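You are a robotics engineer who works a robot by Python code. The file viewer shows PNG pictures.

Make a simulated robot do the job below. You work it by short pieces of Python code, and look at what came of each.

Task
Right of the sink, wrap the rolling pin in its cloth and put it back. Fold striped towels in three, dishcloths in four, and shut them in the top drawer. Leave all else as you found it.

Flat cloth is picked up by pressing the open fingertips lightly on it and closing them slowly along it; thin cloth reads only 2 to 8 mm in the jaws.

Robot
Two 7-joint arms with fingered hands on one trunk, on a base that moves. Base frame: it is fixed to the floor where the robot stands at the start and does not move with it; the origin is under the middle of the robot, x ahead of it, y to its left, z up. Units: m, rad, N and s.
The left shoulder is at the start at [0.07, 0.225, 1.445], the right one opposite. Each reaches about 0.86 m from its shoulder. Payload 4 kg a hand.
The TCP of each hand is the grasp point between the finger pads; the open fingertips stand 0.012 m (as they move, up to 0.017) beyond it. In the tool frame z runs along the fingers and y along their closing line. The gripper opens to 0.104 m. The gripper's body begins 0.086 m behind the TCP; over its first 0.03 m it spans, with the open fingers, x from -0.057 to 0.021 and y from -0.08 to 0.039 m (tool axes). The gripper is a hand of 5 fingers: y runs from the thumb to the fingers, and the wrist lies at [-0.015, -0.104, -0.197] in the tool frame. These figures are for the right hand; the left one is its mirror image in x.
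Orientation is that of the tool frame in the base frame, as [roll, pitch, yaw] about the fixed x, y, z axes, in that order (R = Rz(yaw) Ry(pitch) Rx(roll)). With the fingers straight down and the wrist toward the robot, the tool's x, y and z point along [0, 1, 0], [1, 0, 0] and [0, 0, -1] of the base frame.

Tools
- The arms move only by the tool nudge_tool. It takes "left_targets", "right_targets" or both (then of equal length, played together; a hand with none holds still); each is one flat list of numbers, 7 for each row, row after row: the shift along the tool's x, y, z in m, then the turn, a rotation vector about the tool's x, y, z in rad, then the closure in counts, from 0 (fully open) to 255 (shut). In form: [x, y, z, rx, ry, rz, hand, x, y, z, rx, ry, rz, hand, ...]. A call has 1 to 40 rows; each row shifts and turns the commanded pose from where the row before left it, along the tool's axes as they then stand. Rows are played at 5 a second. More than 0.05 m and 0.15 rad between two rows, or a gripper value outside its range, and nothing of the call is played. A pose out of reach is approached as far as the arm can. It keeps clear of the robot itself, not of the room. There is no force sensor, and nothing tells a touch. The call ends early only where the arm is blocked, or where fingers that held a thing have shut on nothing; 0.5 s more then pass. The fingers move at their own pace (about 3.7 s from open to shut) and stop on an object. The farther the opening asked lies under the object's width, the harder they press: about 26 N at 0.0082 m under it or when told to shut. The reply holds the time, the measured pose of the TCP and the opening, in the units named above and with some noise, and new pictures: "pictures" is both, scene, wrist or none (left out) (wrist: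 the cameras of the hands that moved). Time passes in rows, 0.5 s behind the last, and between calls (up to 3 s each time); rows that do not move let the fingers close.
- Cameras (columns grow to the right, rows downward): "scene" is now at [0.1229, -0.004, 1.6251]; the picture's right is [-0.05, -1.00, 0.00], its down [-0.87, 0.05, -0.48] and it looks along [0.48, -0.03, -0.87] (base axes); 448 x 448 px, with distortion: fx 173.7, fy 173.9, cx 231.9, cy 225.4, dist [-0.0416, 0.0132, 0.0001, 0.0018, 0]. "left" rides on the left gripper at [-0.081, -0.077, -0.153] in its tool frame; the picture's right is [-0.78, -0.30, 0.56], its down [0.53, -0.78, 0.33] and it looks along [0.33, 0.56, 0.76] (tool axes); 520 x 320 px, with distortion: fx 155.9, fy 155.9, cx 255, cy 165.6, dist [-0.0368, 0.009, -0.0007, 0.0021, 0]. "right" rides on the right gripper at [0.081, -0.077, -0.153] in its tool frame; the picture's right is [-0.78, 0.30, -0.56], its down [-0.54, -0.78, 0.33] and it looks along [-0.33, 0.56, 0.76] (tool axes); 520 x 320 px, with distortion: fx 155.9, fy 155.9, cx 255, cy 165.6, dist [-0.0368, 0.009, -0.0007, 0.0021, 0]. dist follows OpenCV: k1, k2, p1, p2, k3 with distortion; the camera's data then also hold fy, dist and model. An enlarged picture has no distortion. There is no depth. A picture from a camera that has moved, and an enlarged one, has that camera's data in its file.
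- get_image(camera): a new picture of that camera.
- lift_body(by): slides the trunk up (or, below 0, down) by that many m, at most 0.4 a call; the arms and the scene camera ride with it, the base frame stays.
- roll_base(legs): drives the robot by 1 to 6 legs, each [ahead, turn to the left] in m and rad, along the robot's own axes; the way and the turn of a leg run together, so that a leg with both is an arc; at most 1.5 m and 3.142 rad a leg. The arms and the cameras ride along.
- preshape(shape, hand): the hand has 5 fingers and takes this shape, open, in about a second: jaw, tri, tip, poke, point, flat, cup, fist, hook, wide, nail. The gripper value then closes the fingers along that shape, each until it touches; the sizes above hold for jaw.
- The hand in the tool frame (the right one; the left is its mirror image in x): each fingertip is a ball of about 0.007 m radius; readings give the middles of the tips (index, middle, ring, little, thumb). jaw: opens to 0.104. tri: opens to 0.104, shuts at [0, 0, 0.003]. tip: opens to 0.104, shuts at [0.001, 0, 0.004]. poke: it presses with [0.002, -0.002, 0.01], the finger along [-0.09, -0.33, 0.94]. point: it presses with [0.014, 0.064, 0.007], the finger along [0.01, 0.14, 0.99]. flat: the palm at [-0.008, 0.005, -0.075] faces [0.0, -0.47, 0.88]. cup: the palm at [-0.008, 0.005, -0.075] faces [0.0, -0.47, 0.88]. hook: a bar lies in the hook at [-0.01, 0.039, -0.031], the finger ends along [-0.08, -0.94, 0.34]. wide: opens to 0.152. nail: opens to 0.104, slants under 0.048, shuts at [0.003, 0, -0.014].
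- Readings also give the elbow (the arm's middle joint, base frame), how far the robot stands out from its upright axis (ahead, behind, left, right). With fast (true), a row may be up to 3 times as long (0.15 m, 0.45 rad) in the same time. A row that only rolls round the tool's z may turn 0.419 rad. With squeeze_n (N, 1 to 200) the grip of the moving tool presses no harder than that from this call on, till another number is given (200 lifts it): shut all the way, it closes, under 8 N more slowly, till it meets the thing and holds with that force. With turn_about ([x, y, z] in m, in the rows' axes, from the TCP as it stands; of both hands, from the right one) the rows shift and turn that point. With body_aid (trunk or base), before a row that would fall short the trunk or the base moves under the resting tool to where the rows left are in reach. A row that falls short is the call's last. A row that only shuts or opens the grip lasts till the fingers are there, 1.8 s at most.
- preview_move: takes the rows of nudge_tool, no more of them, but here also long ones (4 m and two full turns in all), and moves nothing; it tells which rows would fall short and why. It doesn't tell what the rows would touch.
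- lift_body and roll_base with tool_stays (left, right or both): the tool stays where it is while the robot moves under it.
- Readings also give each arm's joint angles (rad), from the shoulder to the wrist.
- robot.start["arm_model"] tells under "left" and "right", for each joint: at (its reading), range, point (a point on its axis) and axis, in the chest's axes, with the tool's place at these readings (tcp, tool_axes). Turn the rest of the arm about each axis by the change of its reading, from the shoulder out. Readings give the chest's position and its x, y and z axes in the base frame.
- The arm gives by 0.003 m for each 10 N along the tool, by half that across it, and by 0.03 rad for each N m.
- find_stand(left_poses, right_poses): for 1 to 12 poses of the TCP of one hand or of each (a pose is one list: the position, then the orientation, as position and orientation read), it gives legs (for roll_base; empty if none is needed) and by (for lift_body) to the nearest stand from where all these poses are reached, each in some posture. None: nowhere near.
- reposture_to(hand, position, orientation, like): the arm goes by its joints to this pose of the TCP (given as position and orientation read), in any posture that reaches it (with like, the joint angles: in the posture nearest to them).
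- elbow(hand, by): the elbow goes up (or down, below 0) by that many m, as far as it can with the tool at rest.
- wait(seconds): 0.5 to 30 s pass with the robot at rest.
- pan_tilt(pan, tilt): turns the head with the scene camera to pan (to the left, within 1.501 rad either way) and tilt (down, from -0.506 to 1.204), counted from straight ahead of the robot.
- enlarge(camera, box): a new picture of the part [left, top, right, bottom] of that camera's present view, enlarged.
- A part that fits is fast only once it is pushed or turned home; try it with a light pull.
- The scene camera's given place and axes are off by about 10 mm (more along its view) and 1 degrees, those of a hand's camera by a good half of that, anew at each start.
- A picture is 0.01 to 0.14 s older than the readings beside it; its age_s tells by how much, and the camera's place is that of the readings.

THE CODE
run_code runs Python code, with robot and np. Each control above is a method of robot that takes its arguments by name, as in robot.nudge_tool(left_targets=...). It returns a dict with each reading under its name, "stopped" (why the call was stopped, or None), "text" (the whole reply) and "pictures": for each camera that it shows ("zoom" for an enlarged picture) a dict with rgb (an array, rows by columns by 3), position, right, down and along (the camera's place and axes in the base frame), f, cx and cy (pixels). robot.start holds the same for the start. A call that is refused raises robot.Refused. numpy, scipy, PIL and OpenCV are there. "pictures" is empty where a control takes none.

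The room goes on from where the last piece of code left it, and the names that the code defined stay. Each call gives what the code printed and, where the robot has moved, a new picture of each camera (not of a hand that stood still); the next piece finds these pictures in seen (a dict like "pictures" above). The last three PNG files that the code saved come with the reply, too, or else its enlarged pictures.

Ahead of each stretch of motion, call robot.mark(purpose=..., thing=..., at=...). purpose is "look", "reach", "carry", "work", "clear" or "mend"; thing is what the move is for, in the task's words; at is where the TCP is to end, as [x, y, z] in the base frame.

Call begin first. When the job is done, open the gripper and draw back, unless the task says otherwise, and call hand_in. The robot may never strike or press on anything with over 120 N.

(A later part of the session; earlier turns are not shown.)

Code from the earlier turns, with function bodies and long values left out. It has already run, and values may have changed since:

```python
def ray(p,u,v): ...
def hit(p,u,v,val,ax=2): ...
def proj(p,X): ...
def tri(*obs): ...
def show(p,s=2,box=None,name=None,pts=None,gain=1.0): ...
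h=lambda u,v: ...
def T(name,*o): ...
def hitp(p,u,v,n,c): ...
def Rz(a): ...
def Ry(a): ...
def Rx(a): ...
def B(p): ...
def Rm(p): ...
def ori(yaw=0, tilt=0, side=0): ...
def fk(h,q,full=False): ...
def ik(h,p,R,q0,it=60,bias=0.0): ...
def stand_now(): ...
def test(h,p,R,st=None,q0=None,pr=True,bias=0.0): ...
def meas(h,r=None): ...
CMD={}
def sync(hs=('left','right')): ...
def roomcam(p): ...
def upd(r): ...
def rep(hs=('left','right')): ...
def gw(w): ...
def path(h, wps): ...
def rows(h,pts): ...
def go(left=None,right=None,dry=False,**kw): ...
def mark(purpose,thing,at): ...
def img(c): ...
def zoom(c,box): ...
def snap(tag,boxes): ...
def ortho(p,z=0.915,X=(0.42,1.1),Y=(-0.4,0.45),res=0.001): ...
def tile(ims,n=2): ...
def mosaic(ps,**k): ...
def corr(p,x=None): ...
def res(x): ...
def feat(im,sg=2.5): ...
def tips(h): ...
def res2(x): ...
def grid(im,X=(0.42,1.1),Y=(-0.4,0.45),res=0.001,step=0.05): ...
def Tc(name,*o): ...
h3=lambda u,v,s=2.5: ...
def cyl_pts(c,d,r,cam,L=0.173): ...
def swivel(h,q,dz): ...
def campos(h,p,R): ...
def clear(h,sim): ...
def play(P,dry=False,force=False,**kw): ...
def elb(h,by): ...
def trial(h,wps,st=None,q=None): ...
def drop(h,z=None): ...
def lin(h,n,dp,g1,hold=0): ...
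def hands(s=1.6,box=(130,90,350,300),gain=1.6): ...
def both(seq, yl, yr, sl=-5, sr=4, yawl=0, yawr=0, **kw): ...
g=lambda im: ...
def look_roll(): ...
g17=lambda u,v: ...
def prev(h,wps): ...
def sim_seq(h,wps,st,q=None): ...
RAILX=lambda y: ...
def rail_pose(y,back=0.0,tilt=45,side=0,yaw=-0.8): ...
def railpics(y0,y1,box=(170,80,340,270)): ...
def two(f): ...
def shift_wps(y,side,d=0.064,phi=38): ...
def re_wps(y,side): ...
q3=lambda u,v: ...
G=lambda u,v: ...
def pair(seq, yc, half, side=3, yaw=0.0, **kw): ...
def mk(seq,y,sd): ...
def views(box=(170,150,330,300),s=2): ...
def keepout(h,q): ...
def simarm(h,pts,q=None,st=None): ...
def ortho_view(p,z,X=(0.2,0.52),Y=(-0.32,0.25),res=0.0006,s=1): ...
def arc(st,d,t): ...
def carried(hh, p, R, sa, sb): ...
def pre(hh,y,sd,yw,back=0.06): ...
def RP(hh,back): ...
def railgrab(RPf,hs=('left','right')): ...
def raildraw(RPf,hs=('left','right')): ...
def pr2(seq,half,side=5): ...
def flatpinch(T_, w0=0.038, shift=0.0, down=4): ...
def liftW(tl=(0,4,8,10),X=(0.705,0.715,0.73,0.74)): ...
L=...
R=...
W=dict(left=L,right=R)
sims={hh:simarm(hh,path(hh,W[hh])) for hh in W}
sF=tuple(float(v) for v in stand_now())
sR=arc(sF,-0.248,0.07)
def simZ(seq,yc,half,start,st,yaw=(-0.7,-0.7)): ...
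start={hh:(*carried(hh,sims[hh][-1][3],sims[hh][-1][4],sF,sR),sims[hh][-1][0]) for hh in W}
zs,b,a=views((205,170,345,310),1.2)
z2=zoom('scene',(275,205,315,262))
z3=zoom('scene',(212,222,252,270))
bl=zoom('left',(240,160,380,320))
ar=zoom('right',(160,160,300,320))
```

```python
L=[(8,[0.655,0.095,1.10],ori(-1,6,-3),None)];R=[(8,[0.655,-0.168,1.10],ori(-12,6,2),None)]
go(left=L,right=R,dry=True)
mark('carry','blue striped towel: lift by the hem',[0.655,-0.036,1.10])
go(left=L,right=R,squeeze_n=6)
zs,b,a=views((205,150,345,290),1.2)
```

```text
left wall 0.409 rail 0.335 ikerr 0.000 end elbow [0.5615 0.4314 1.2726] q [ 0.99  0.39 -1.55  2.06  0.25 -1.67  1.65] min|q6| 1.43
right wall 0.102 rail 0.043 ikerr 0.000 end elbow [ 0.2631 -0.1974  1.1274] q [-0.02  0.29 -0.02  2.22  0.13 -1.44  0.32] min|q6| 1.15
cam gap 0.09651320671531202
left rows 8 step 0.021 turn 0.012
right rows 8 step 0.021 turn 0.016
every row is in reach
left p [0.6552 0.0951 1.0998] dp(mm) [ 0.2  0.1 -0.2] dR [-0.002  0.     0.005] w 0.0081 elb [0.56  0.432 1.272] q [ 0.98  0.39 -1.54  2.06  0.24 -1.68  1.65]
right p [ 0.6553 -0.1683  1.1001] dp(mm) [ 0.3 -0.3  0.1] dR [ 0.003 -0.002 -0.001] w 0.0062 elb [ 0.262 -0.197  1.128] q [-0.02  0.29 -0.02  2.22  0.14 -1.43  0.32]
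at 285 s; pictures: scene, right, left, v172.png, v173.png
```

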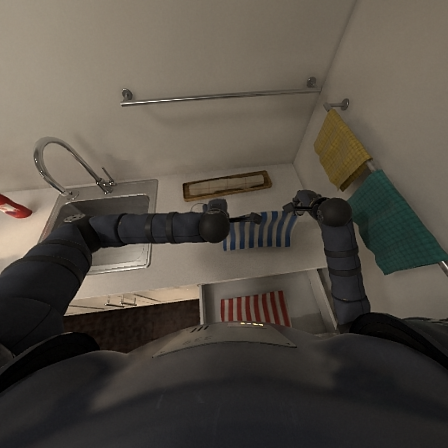

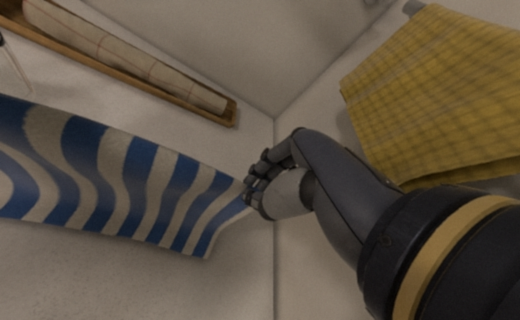

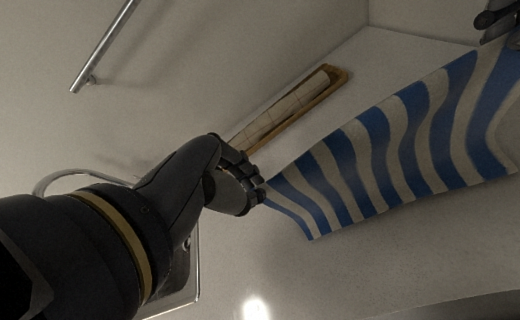

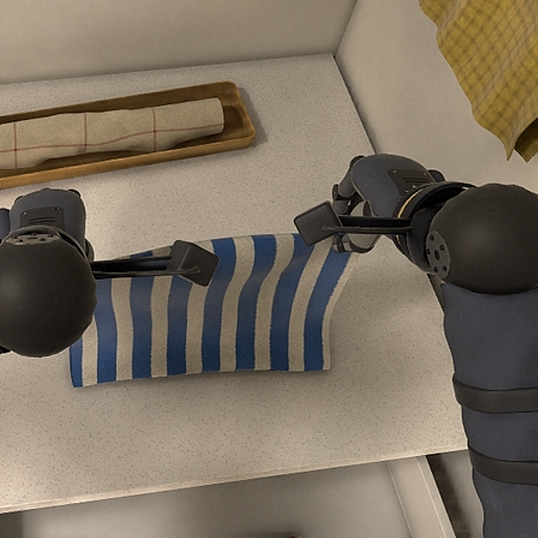

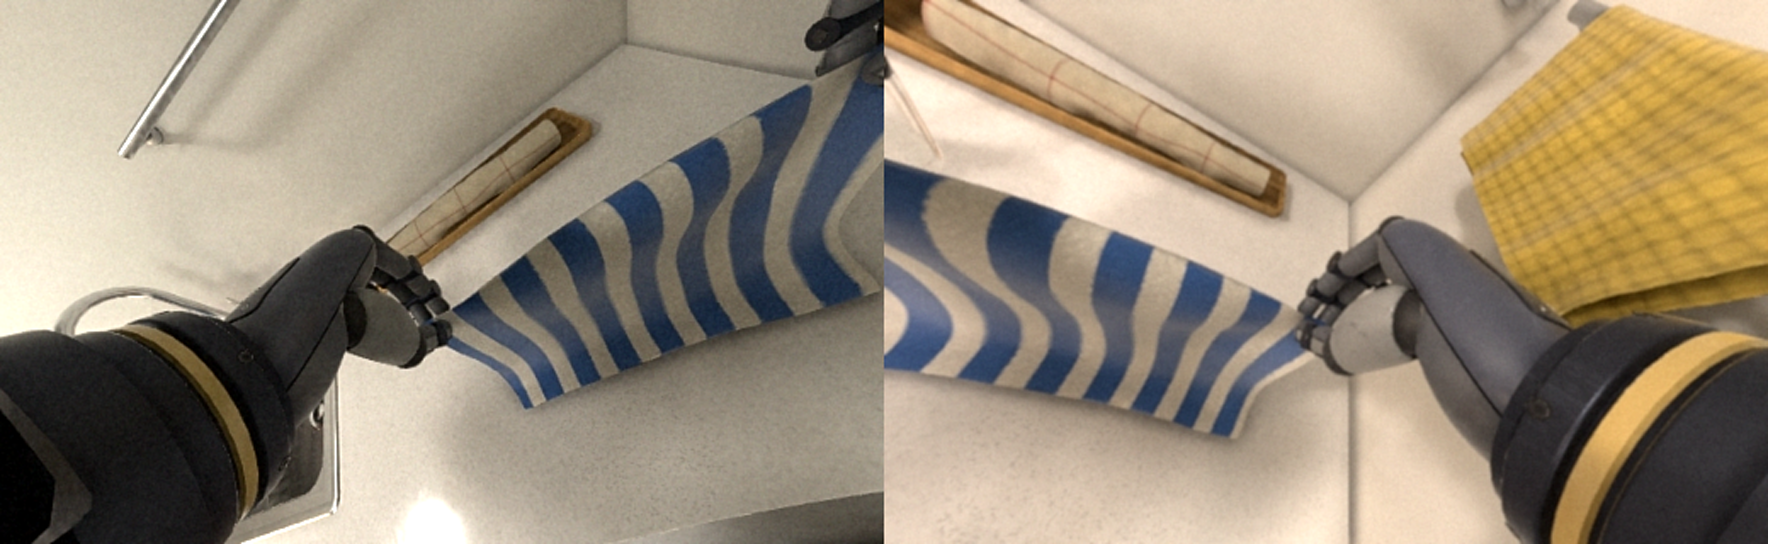

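```python
for u,v in((75,387),(330,369)): print(hit(corr(zs),u/1.2,v/1.2,0.918).round(3))
z2=zoom('scene',(275,200,310,252));z3=zoom('scene',(215,215,250,255))
show(np.hstack([z3['rgb'],z2['rgb']]),1.6,gain=1.7)
bl=zoom('left',(420,10,520,190));ar=zoom('right',(0,70,120,230))
show(np.hstack([bl['rgb'],ar['rgb']]),1.6,gain=2.0)
bl=zoom('left',(245,165,335,250));ar=zoom('right',(180,165,280,265))
show(np.hstack([bl['rgb'],ar['rgb']]),1.6,gain=2.0)
```

```text
[0.608 0.103 0.918]
[ 0.588 -0.192  0.918]
at 285 s; pictures: v174.png, v175.png, v176.png
```

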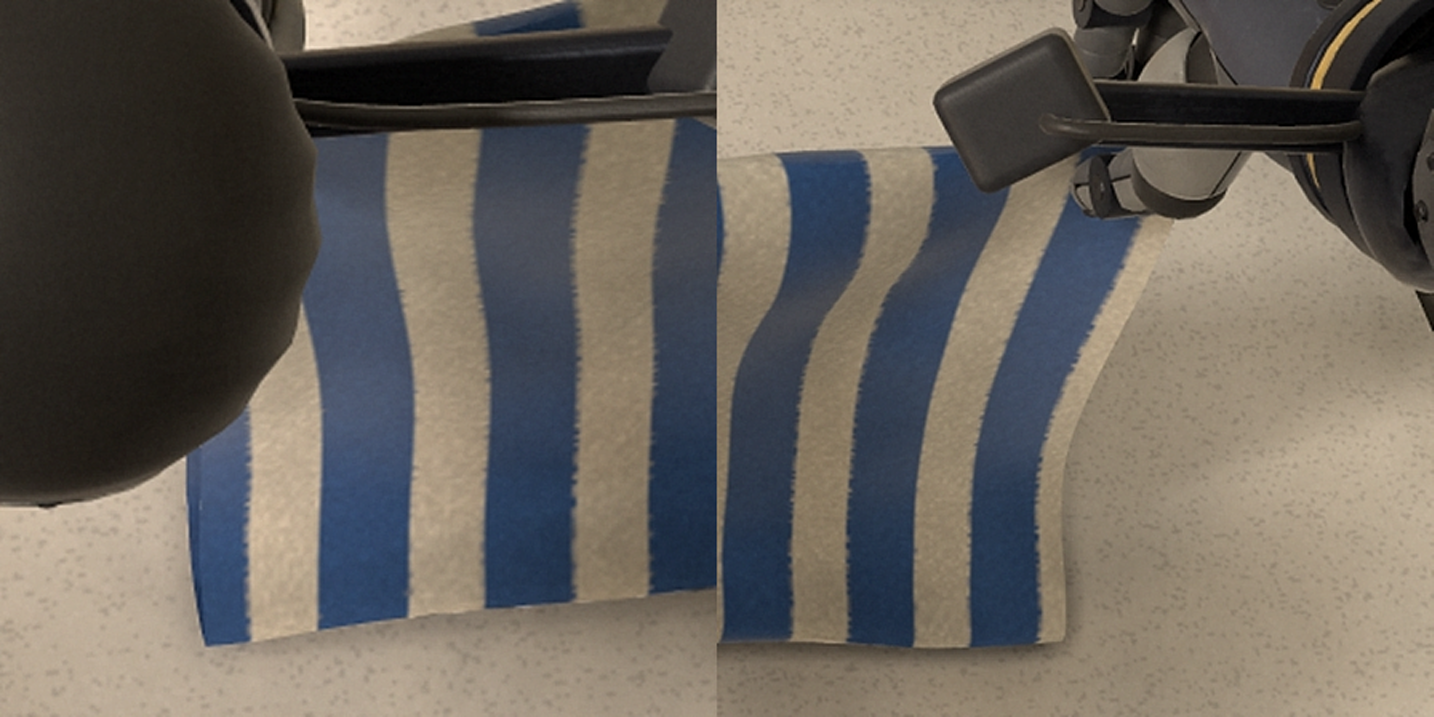

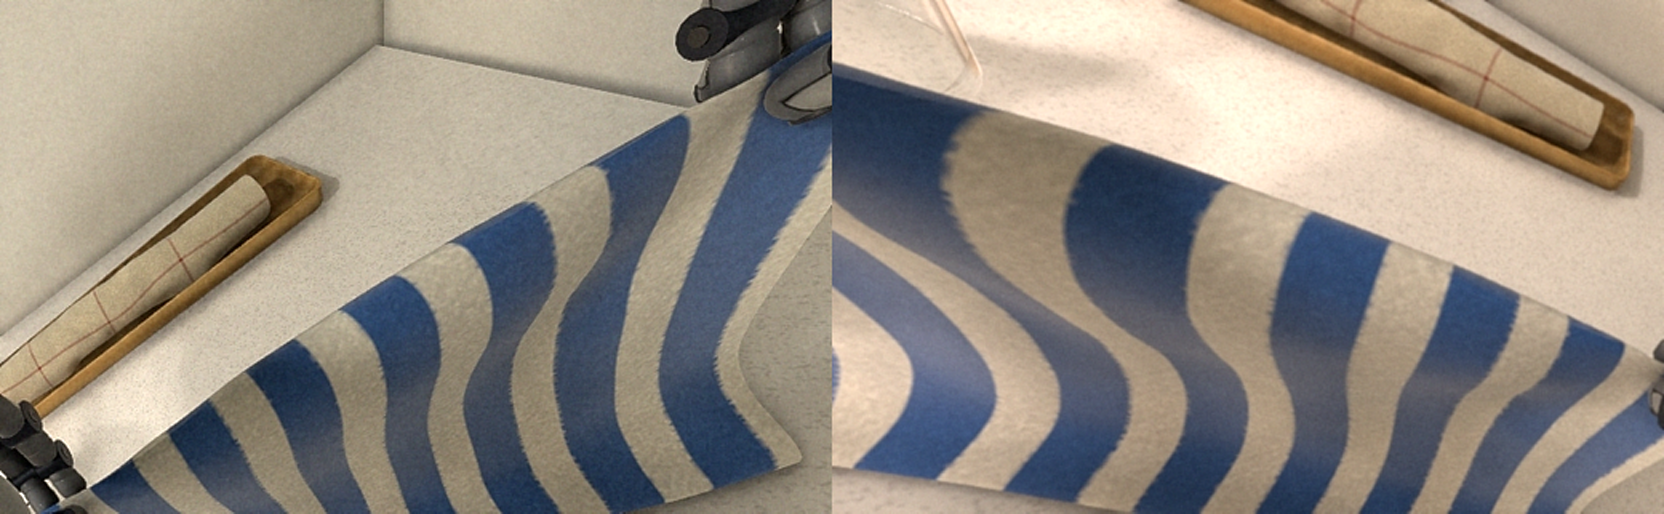

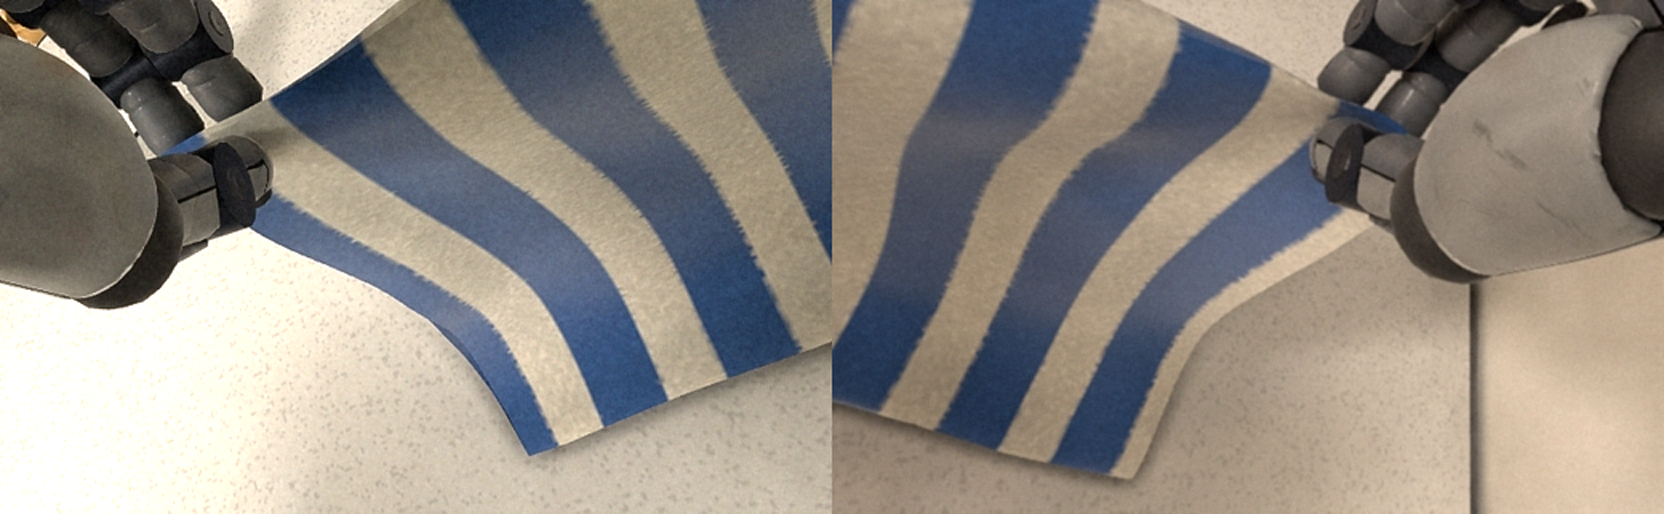

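```python
L=[(7,[0.665,0.108,1.19],ori(-2,12,-3),None)];R=[(7,[0.66,-0.155,1.19],ori(-13,12,3),None)]
go(left=L,right=R,dry=True)
go(left=L,right=R,squeeze_n=6)
zs,b,a=views((205,150,345,290),1.2)
```

```text
left wall 0.435 rail 0.359 ikerr 0.000 end elbow [0.5792 0.4397 1.3103] q [ 1.11  0.42 -1.45  2.22  0.31 -1.81  1.6 ] min|q6| 1.68
right wall 0.107 rail 0.041 ikerr 0.000 end elbow [ 0.3093 -0.1973  1.1329] q [ 0.13  0.28 -0.04  2.38  0.12 -1.64  0.35] min|q6| 1.45
cam gap 0.10002390643490129
left rows 7 step 0.019 turn 0.023
right rows 7 step 0.019 turn 0.023
every row is in reach
left p [0.6651 0.1079 1.1897] dp(mm) [ 0.1 -0.1 -0.3] dR [ 0.003 -0.     0.004] w 0.0081 elb [0.579 0.439 1.308] q [ 1.11  0.41 -1.45  2.21  0.31 -1.82  1.59]
right p [ 0.6595 -0.1551  1.1904] dp(mm) [-0.5 -0.1  0.4] dR [-0.     0.     0.003] w 0.0062 elb [ 0.31  -0.198  1.132] q [ 0.13  0.28 -0.03  2.38  0.12 -1.64  0.35]
at 287 s; pictures: scene, right, left, v177.png, v178.png
```

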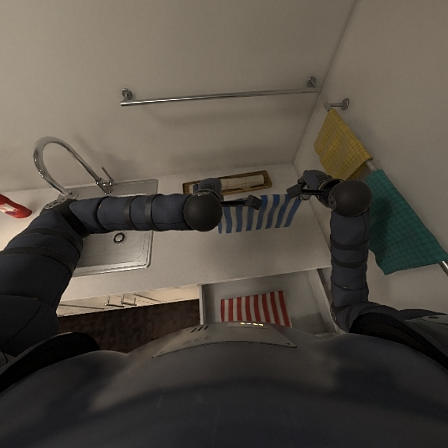

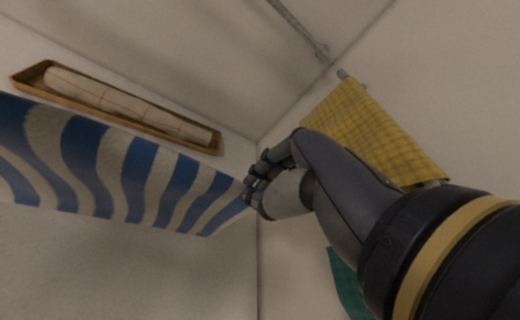

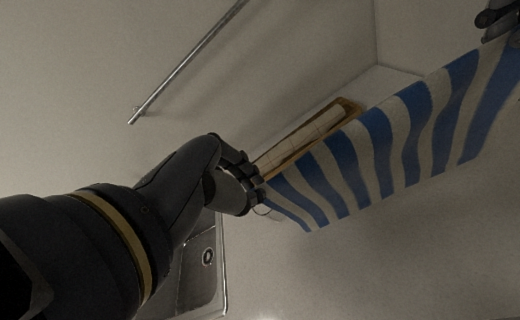

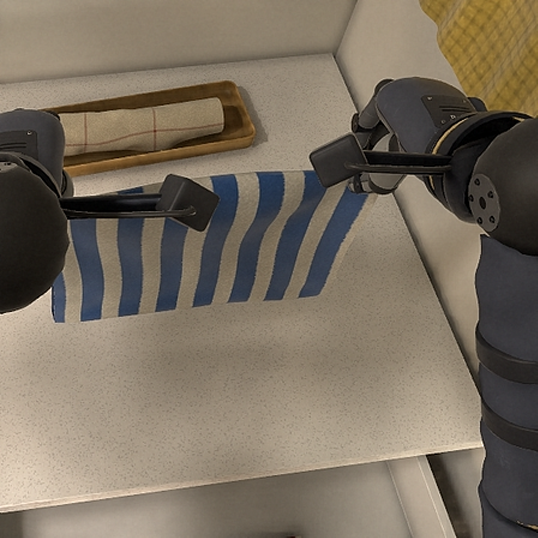

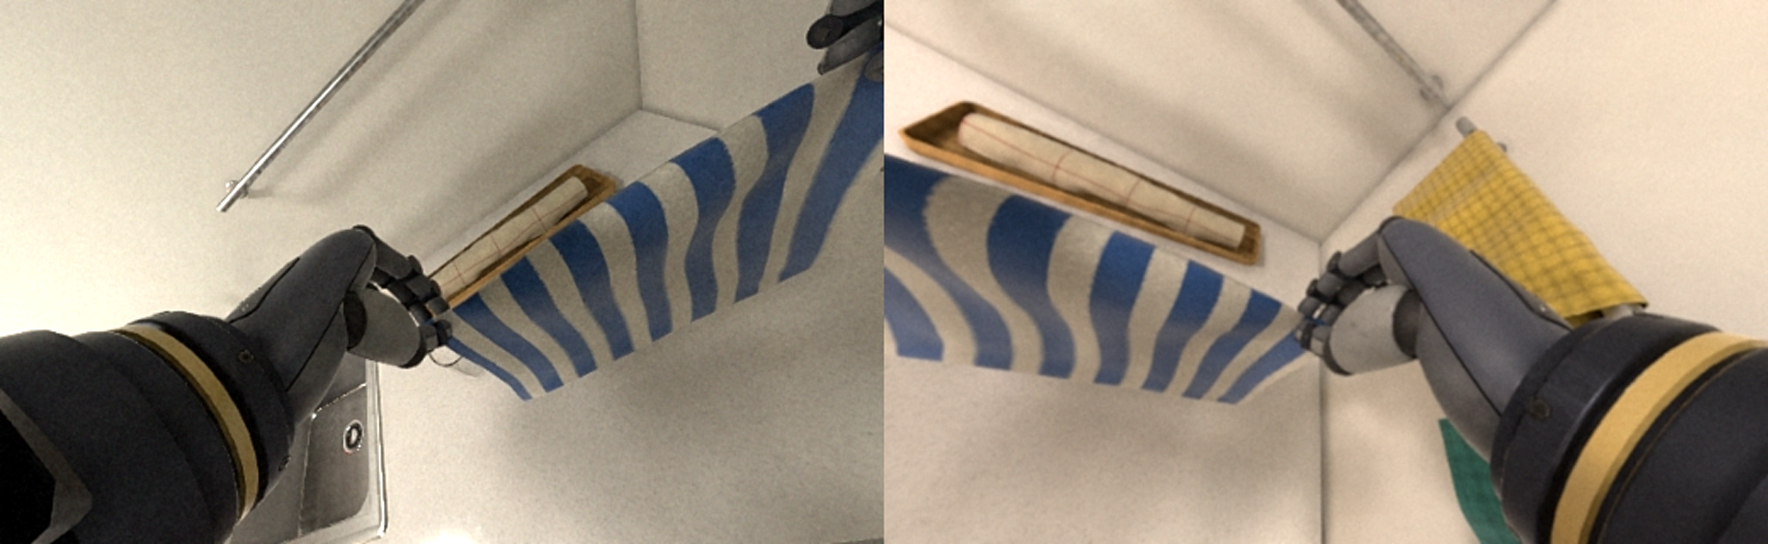

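```python
seqB=[(5,0.735,-0.025,1.145,16,-1,-10,None),(4,0.715,-0.022,1.09,16,-1,-8,None),(4,0.645,-0.016,1.015,17,-1,-6,None),(6,0.552,-0.01,0.936,20,-1,-4,None)]
W=pr2(seqB,0.1315,side=3)
go(dry=True,**W)
mark('mend','blue striped towel: lay it back to take one hem only',[0.552,-0.01,0.936])
go(squeeze_n=6,**W)
zs,b,a=views((190,170,330,310),1.2)
```

```text
left wall 0.446 rail 0.370 ikerr 0.000 end elbow [0.4711 0.4334 1.1805] q [ 0.6   0.37 -1.92  1.83 -0.49 -1.63  1.98] min|q6| 1.52
right wall 0.107 rail 0.042 ikerr 0.000 end elbow [ 0.0854 -0.1694  1.1692] q [-0.6   0.25 -0.04  1.98 -0.   -0.37  0.28] min|q6| 0.37
cam gap 0.09985543614174217
left rows 19 step 0.029 turn 0.021
right rows 19 step 0.029 turn 0.025
every row is in reach
left p [0.5531 0.1215 0.935 ] dp(mm) [-0.5  0.  -1. ] dR [-0.004  0.003  0.   ] w 0.0062 elb [0.47  0.434 1.18 ] q [ 0.6   0.37 -1.91  1.83 -0.49 -1.62  1.98]
right p [ 0.55   -0.1418  0.9354] dp(mm) [-0.5 -0.3 -0.6] dR [-0.001 -0.    -0.003] w 0.0062 elb [ 0.085 -0.167  1.169] q [-0.6   0.24 -0.04  1.98 -0.   -0.37  0.27]
at 293 s; pictures: scene, right, left, v179.png, v180.png
```

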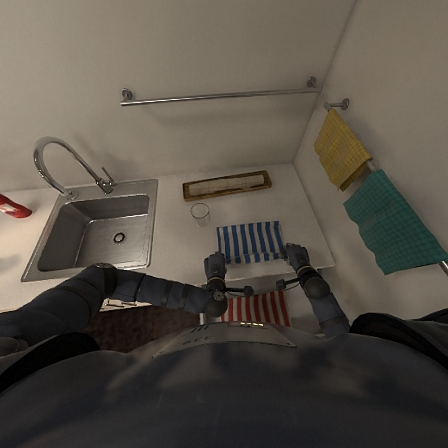

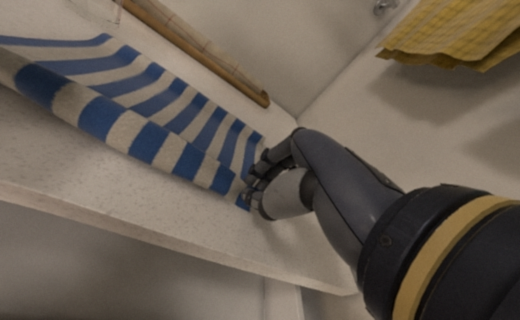

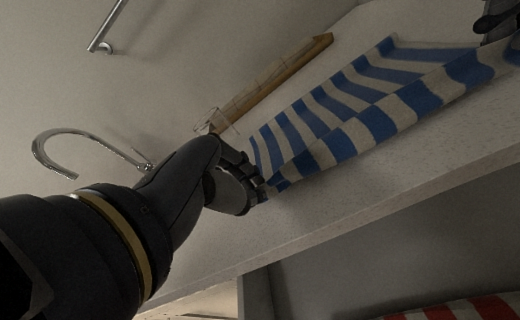

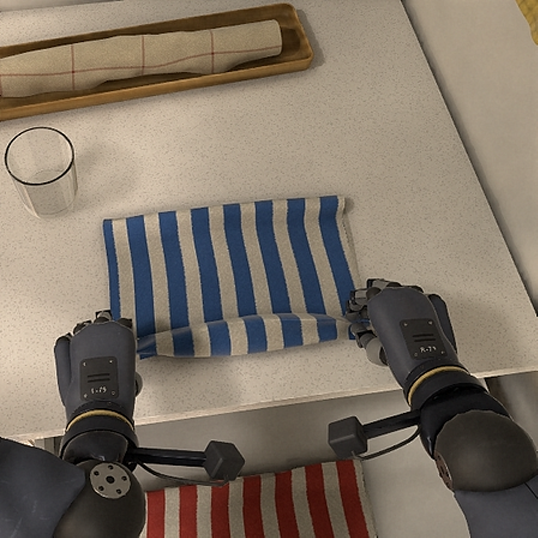

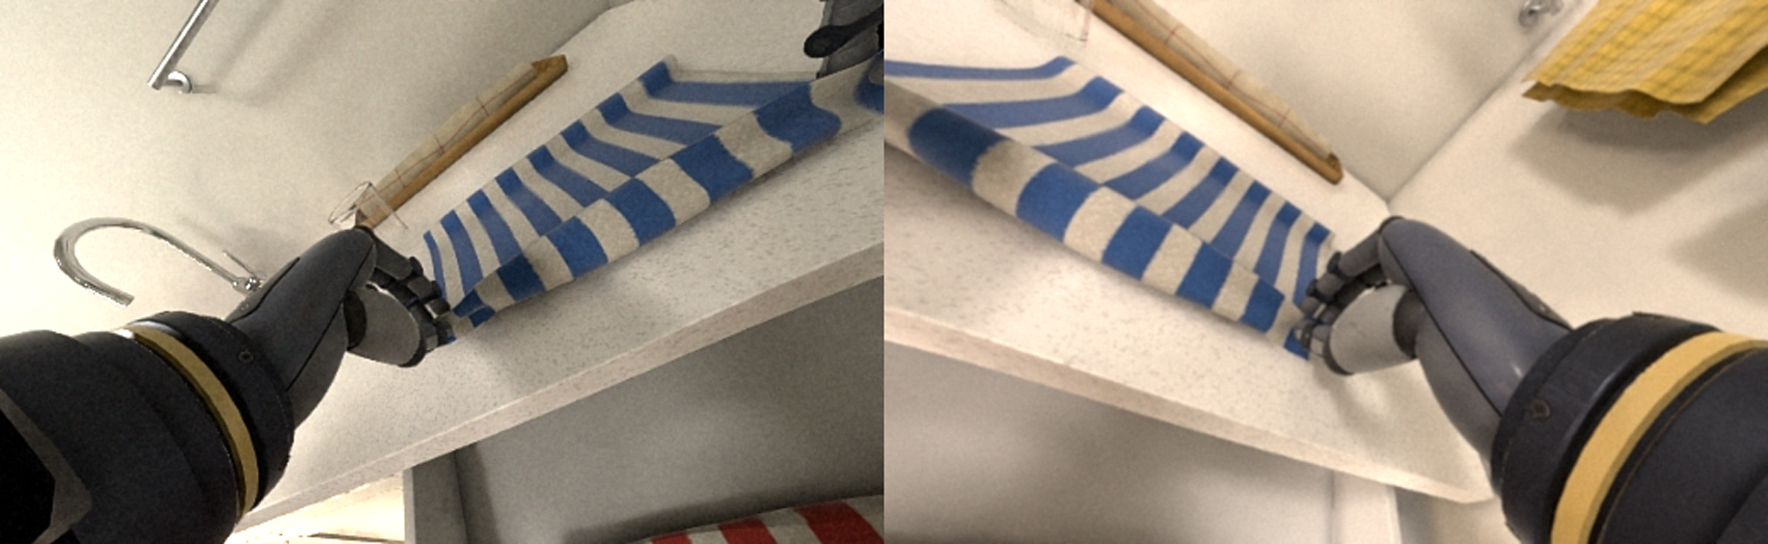

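```python
z2=zoom('scene',(215,235,300,290));show(z2,2,gain=1.7)
b,a=hands()
show(ortho_view(zoom('scene',(200,195,310,305)),0.916,X=(0.47,0.79),Y=(-0.24,0.2),res=0.0005),1,gain=1.5)
```

```text
at 293 s; pictures: v181.png, v182.png, v183.png
```

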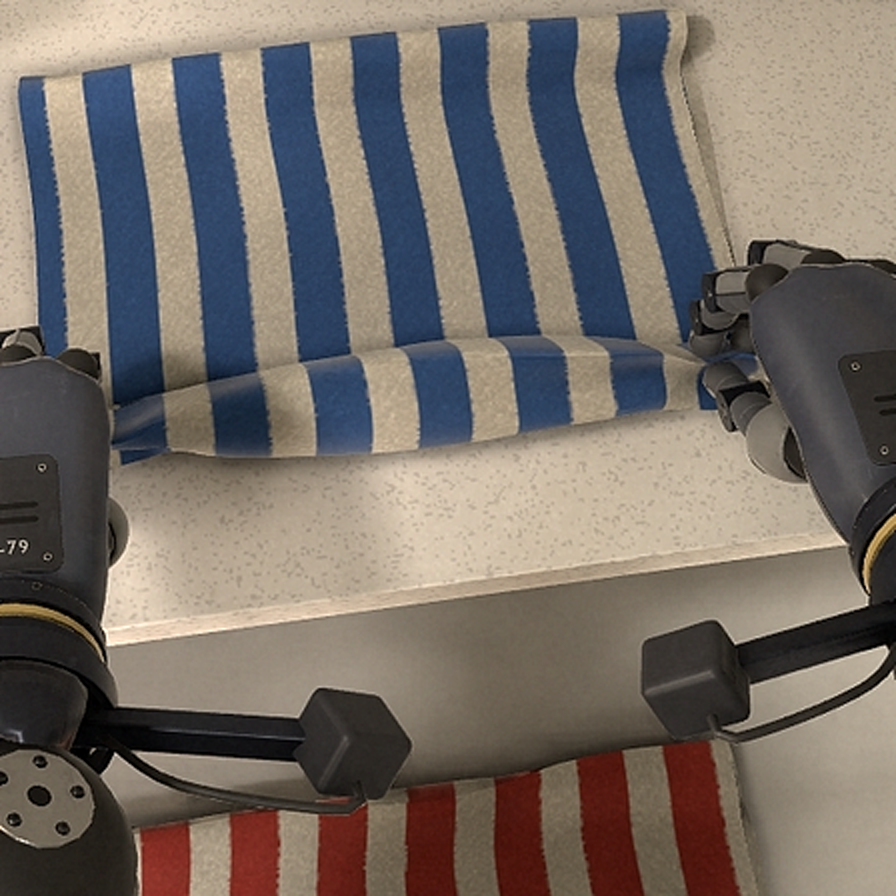

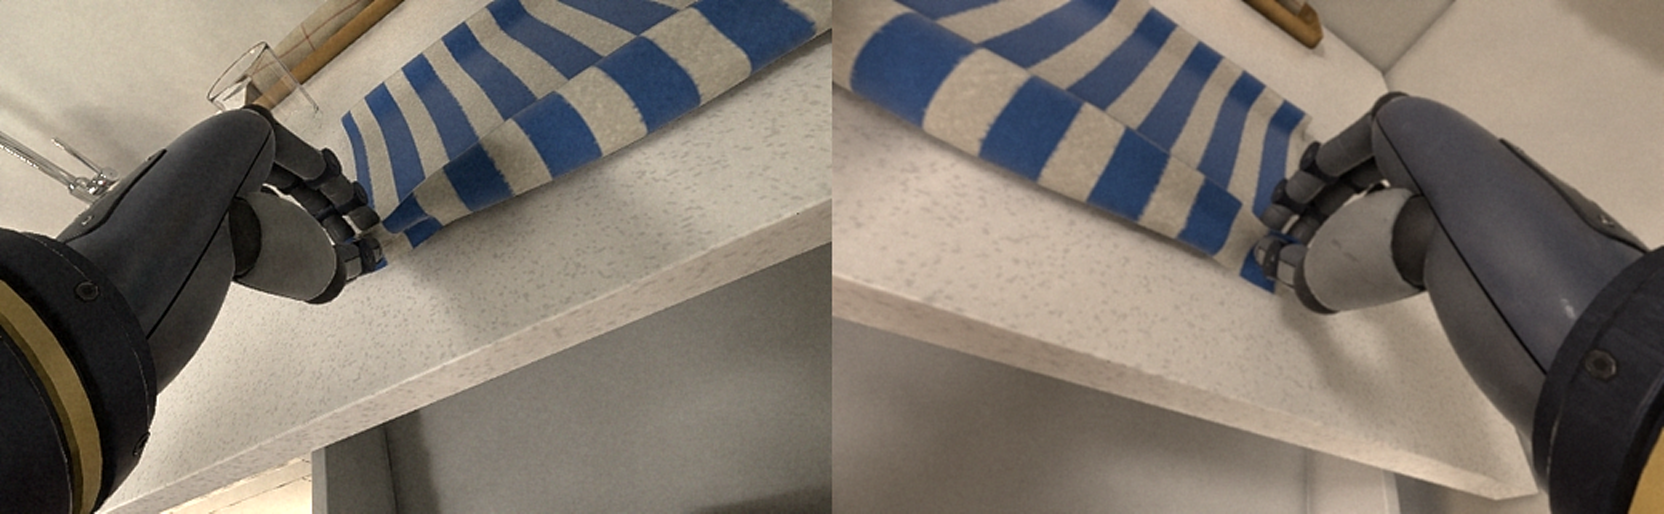

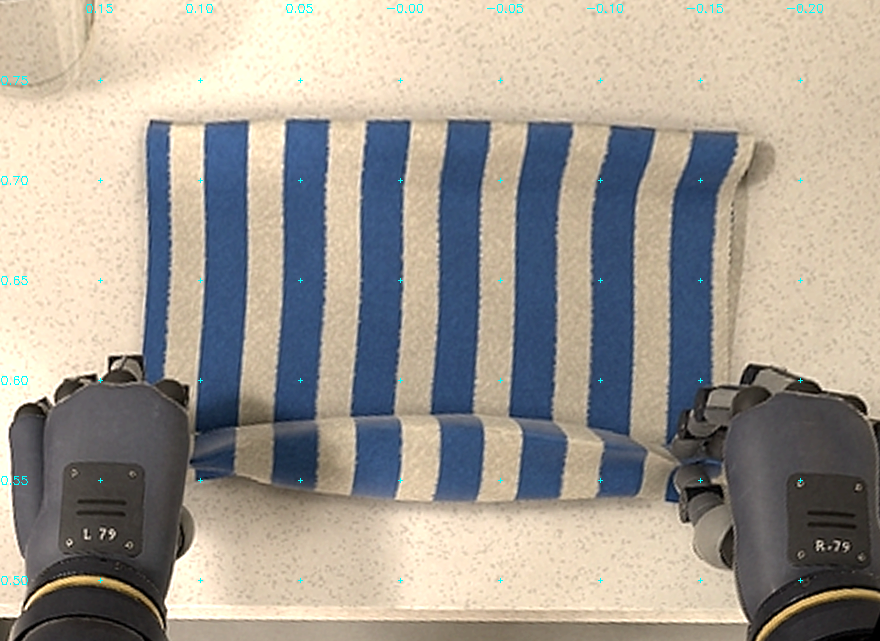

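```python
seqB=[(4,0.52,-0.01,0.936,22,-1,-5,None),(3,0.519,-0.01,0.936,22,-1,-5,gw(0.03)),(1,0.517,-0.01,0.94,22,-1,-5,None),(4,0.508,-0.01,0.98,14,-1,-5,None)]
W=pr2(seqB,0.1325,side=3)
go(dry=True,**W)
mark('mend','blue striped towel: lay it back to take one hem only',[0.52,-0.01,0.936])
go(squeeze_n=6,**W)
b,a=hands()
zs=zoom('scene',(200,195,310,305))
show(ortho_view(zs,0.914,X=(0.45,0.77),Y=(-0.24,0.2),res=0.0005),1,gain=1.5)
```

```text
left wall 0.461 rail 0.395 ikerr 0.000 end elbow [0.467  0.4404 1.1802] q [ 0.58  0.39 -1.89  2.06 -0.42 -1.77  1.87] min|q6| 1.64
right wall 0.126 rail 0.088 ikerr 0.000 end elbow [ 0.0506 -0.1783  1.1968] q [-0.74  0.28  0.    2.22  0.04 -0.59  0.29] min|q6| 0.25
cam gap 0.11055817742770464
left rows 12 step 0.014 turn 0.048
right rows 12 step 0.014 turn 0.048
every row is in reach
left p [0.5092 0.1225 0.9797] dp(mm) [-0.4 -0.  -0.3] dR [0.002 0.003 0.   ] w 0.0291 elb [0.469 0.44  1.181] q [ 0.59  0.39 -1.89  2.06 -0.41 -1.78  1.88]
right p [ 0.506  -0.1423  0.9802] dp(mm) [-0.4  0.2  0.2] dR [ 0.    -0.002 -0.   ] w 0.0279 elb [ 0.049 -0.178  1.197] q [-0.74  0.28  0.    2.22  0.04 -0.58  0.29]
at 296 s; pictures: scene, right, left, v184.png, v185.png
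```

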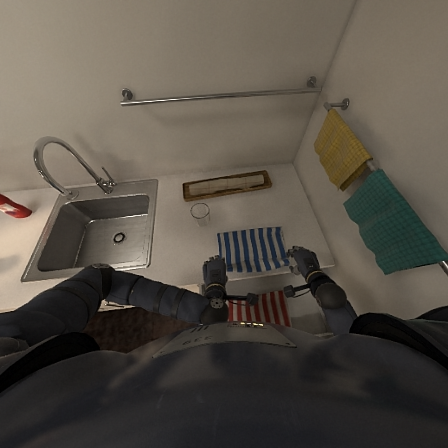

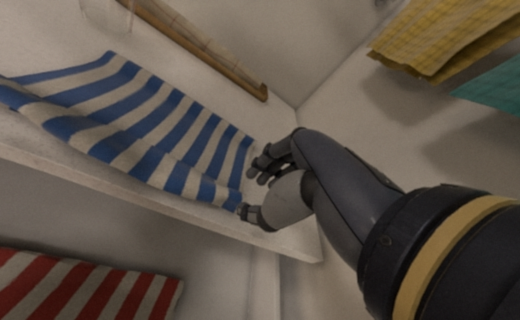

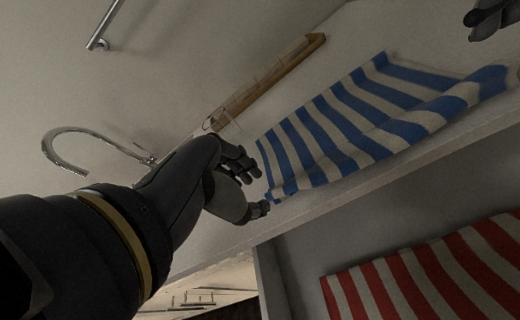

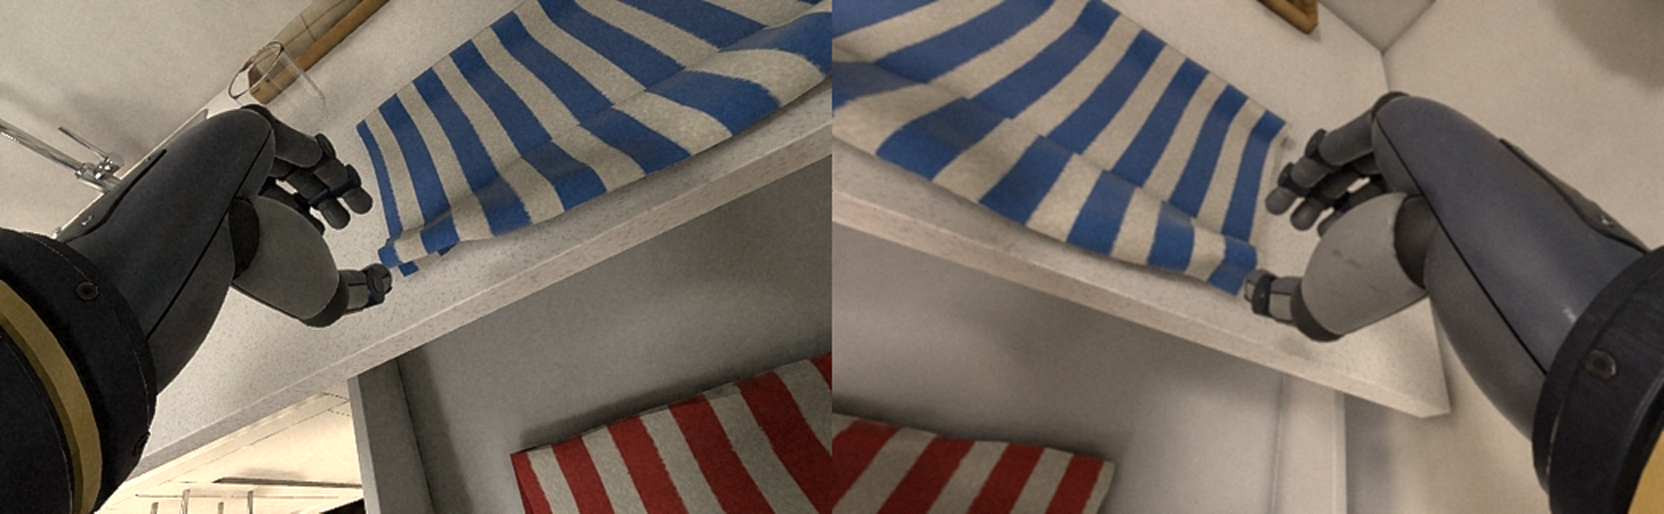

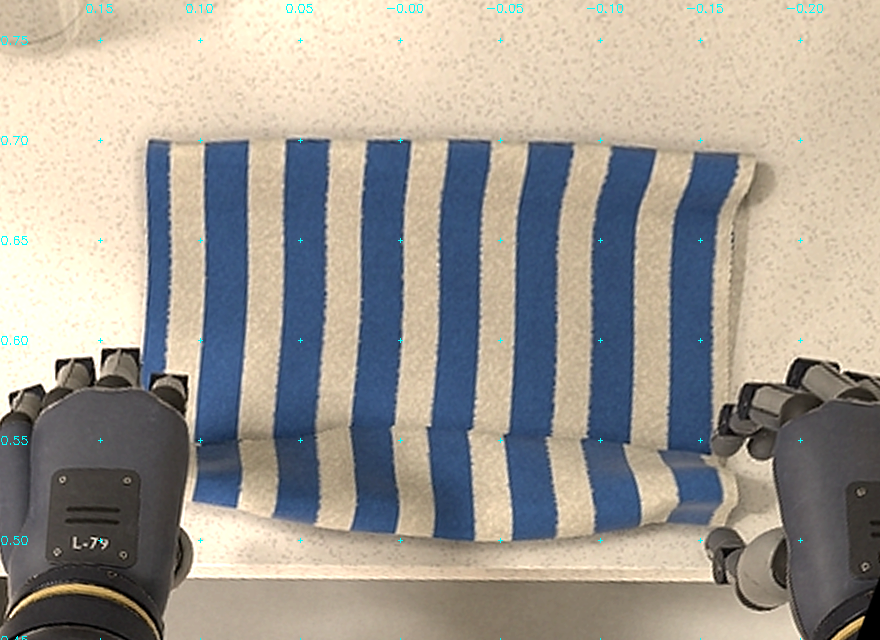

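```python
bl=zoom('left',(245,140,335,220));ar=zoom('right',(175,140,265,220))
show(np.hstack([bl['rgb'],ar['rgb']]),1.7,gain=2.2)
bl2=zoom('left',(420,40,520,140));ar2=zoom('right',(0,60,120,170))
show(np.hstack([bl2['rgb'],ar2['rgb']]),1.7,gain=2.2)
z2=zoom('scene',(255,240,300,285));show(z2,2,gain=1.7)
```

```text
at 296 s; pictures: v186.png, v187.png, v188.png
```

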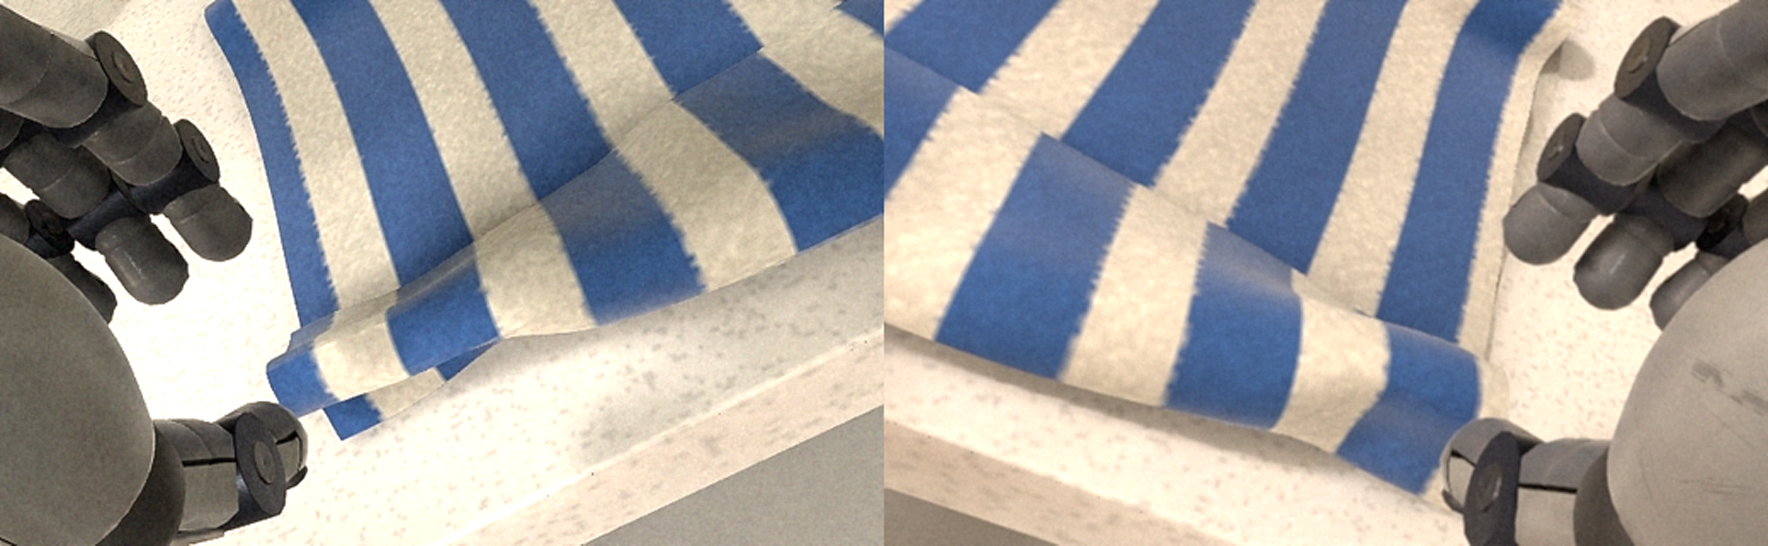

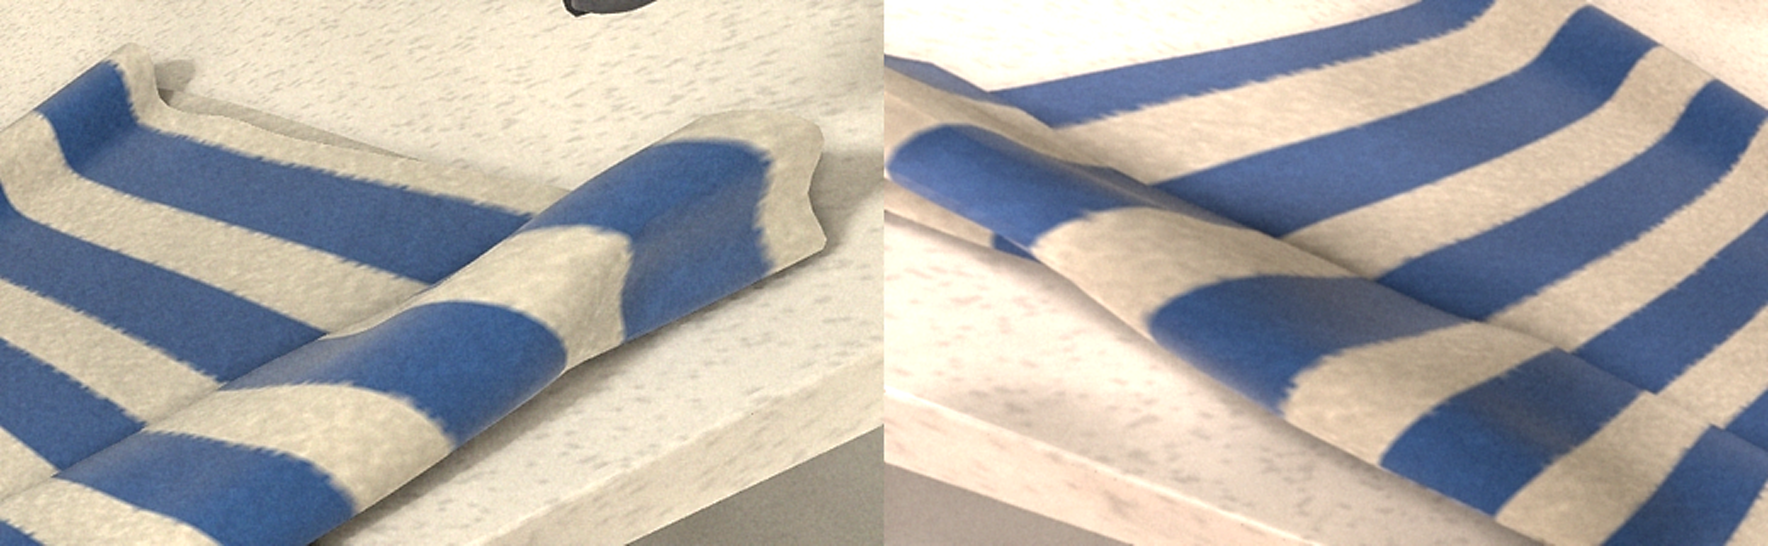

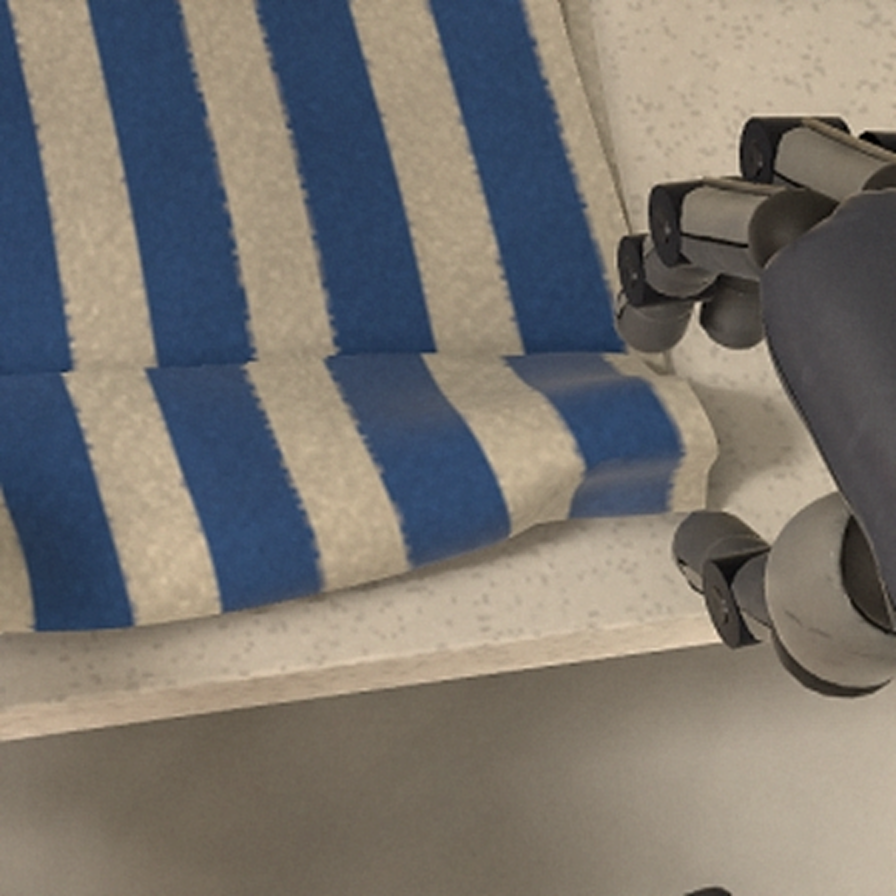

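```python
X_=(0.48,0.60);Y_=(-0.19,0.15)
pl_=zoom('left',(220,10,520,250));pr_=zoom('right',(0,10,300,250));ps_=zoom('scene',(212,225,300,290))
ims=[ortho(corr(p),z=0.919,X=X_,Y=Y_,res=0.00028) for p in(ps_,pl_,pr_)]
ims=[grid(np.clip(i*g_,0,255).astype(np.uint8),X=X_,Y=Y_,res=0.00028) for i,g_ in zip(ims,(1.4,2.0,1.7))]
show(np.vstack(ims),1)
print([corr(p)['position'].round(3) for p in(ps_,pl_,pr_)])
```

```text
[array([0.34 , 0.109, 1.627]), array([0.384, 0.052, 1.121]), array([ 0.399, -0.065,  1.112])]
at 296 s; pictures: v189.png
```

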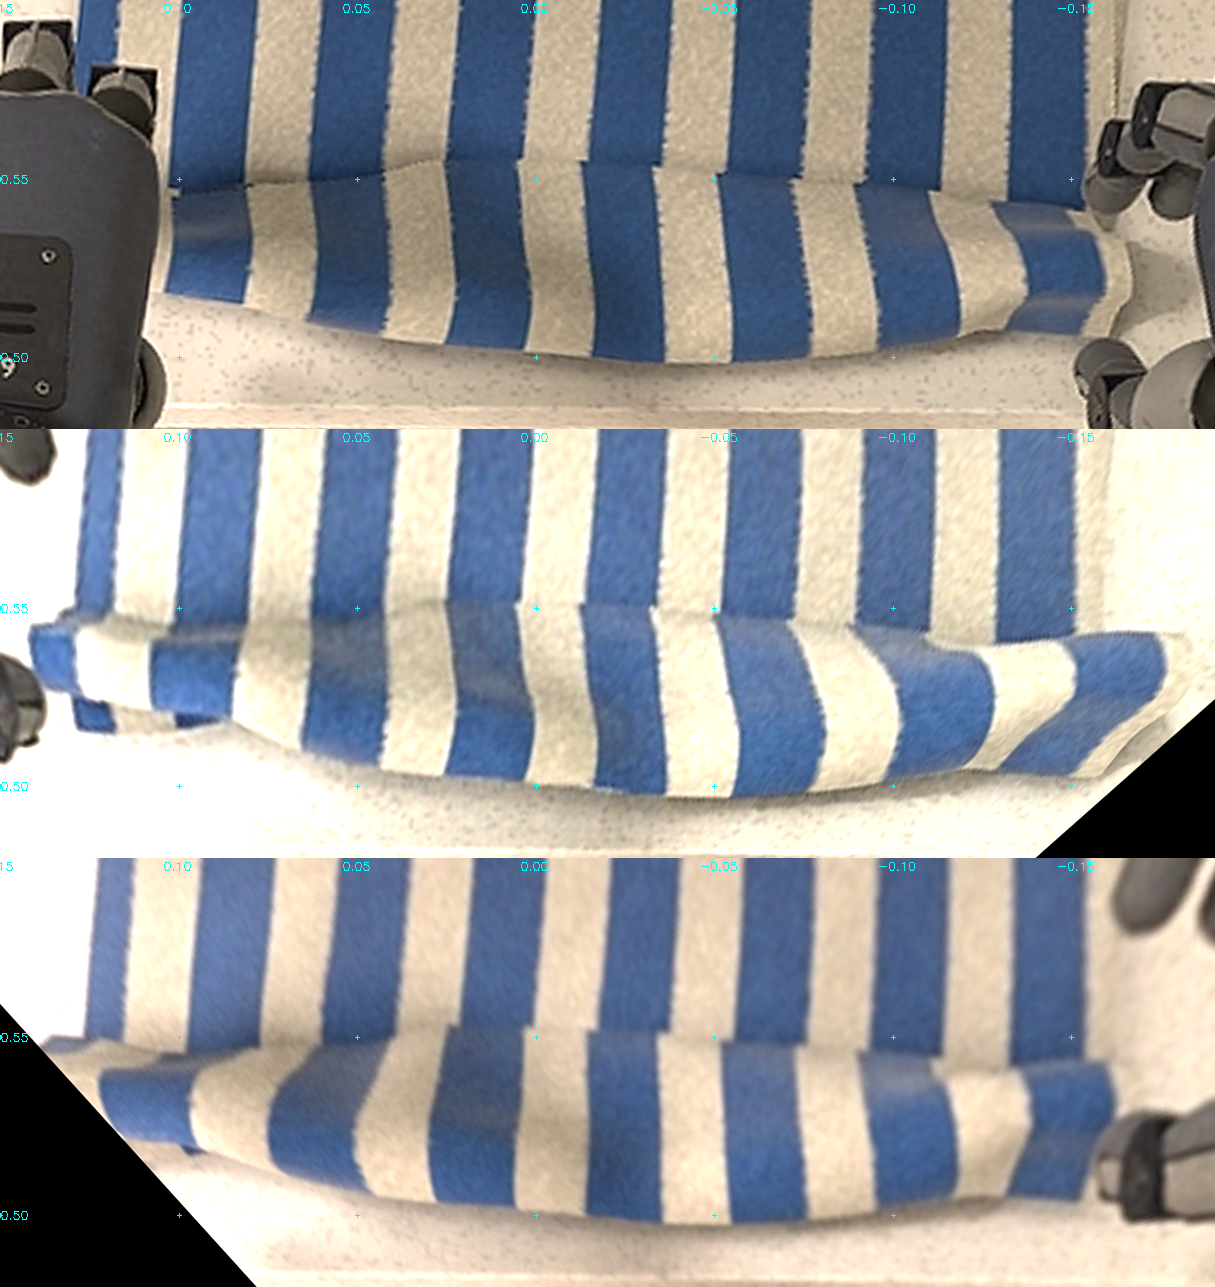

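```python
mark('mend','blue striped towel: step back to work on its hem',[0.508,-0.01,0.98])
r=upd(robot.roll_base(legs=[[-0.247,0.07]],tool_stays='both'));print(r['stopped']);sync();rep();print(np.round(stand_now(),3))
```

```text
None
left p [0.5107 0.1217 0.9794] dp(mm) [0. 0. 0.] dR [0. 0. 0.] w 0.0291 elb [0.284 0.433 1.243] q [ 0.9   0.28 -1.66  1.5  -0.02 -1.18  1.69]
right p [ 0.5069 -0.1437  0.9795] dp(mm) [0. 0. 0.] dR [0. 0. 0.] w 0.0279 elb [ 0.046 -0.183  1.129] q [ 0.    0.3  -0.08  1.71  0.15 -0.8   0.26]
[-0.041  0.139 -0.012  1.445]
at 302 s; pictures: scene
```

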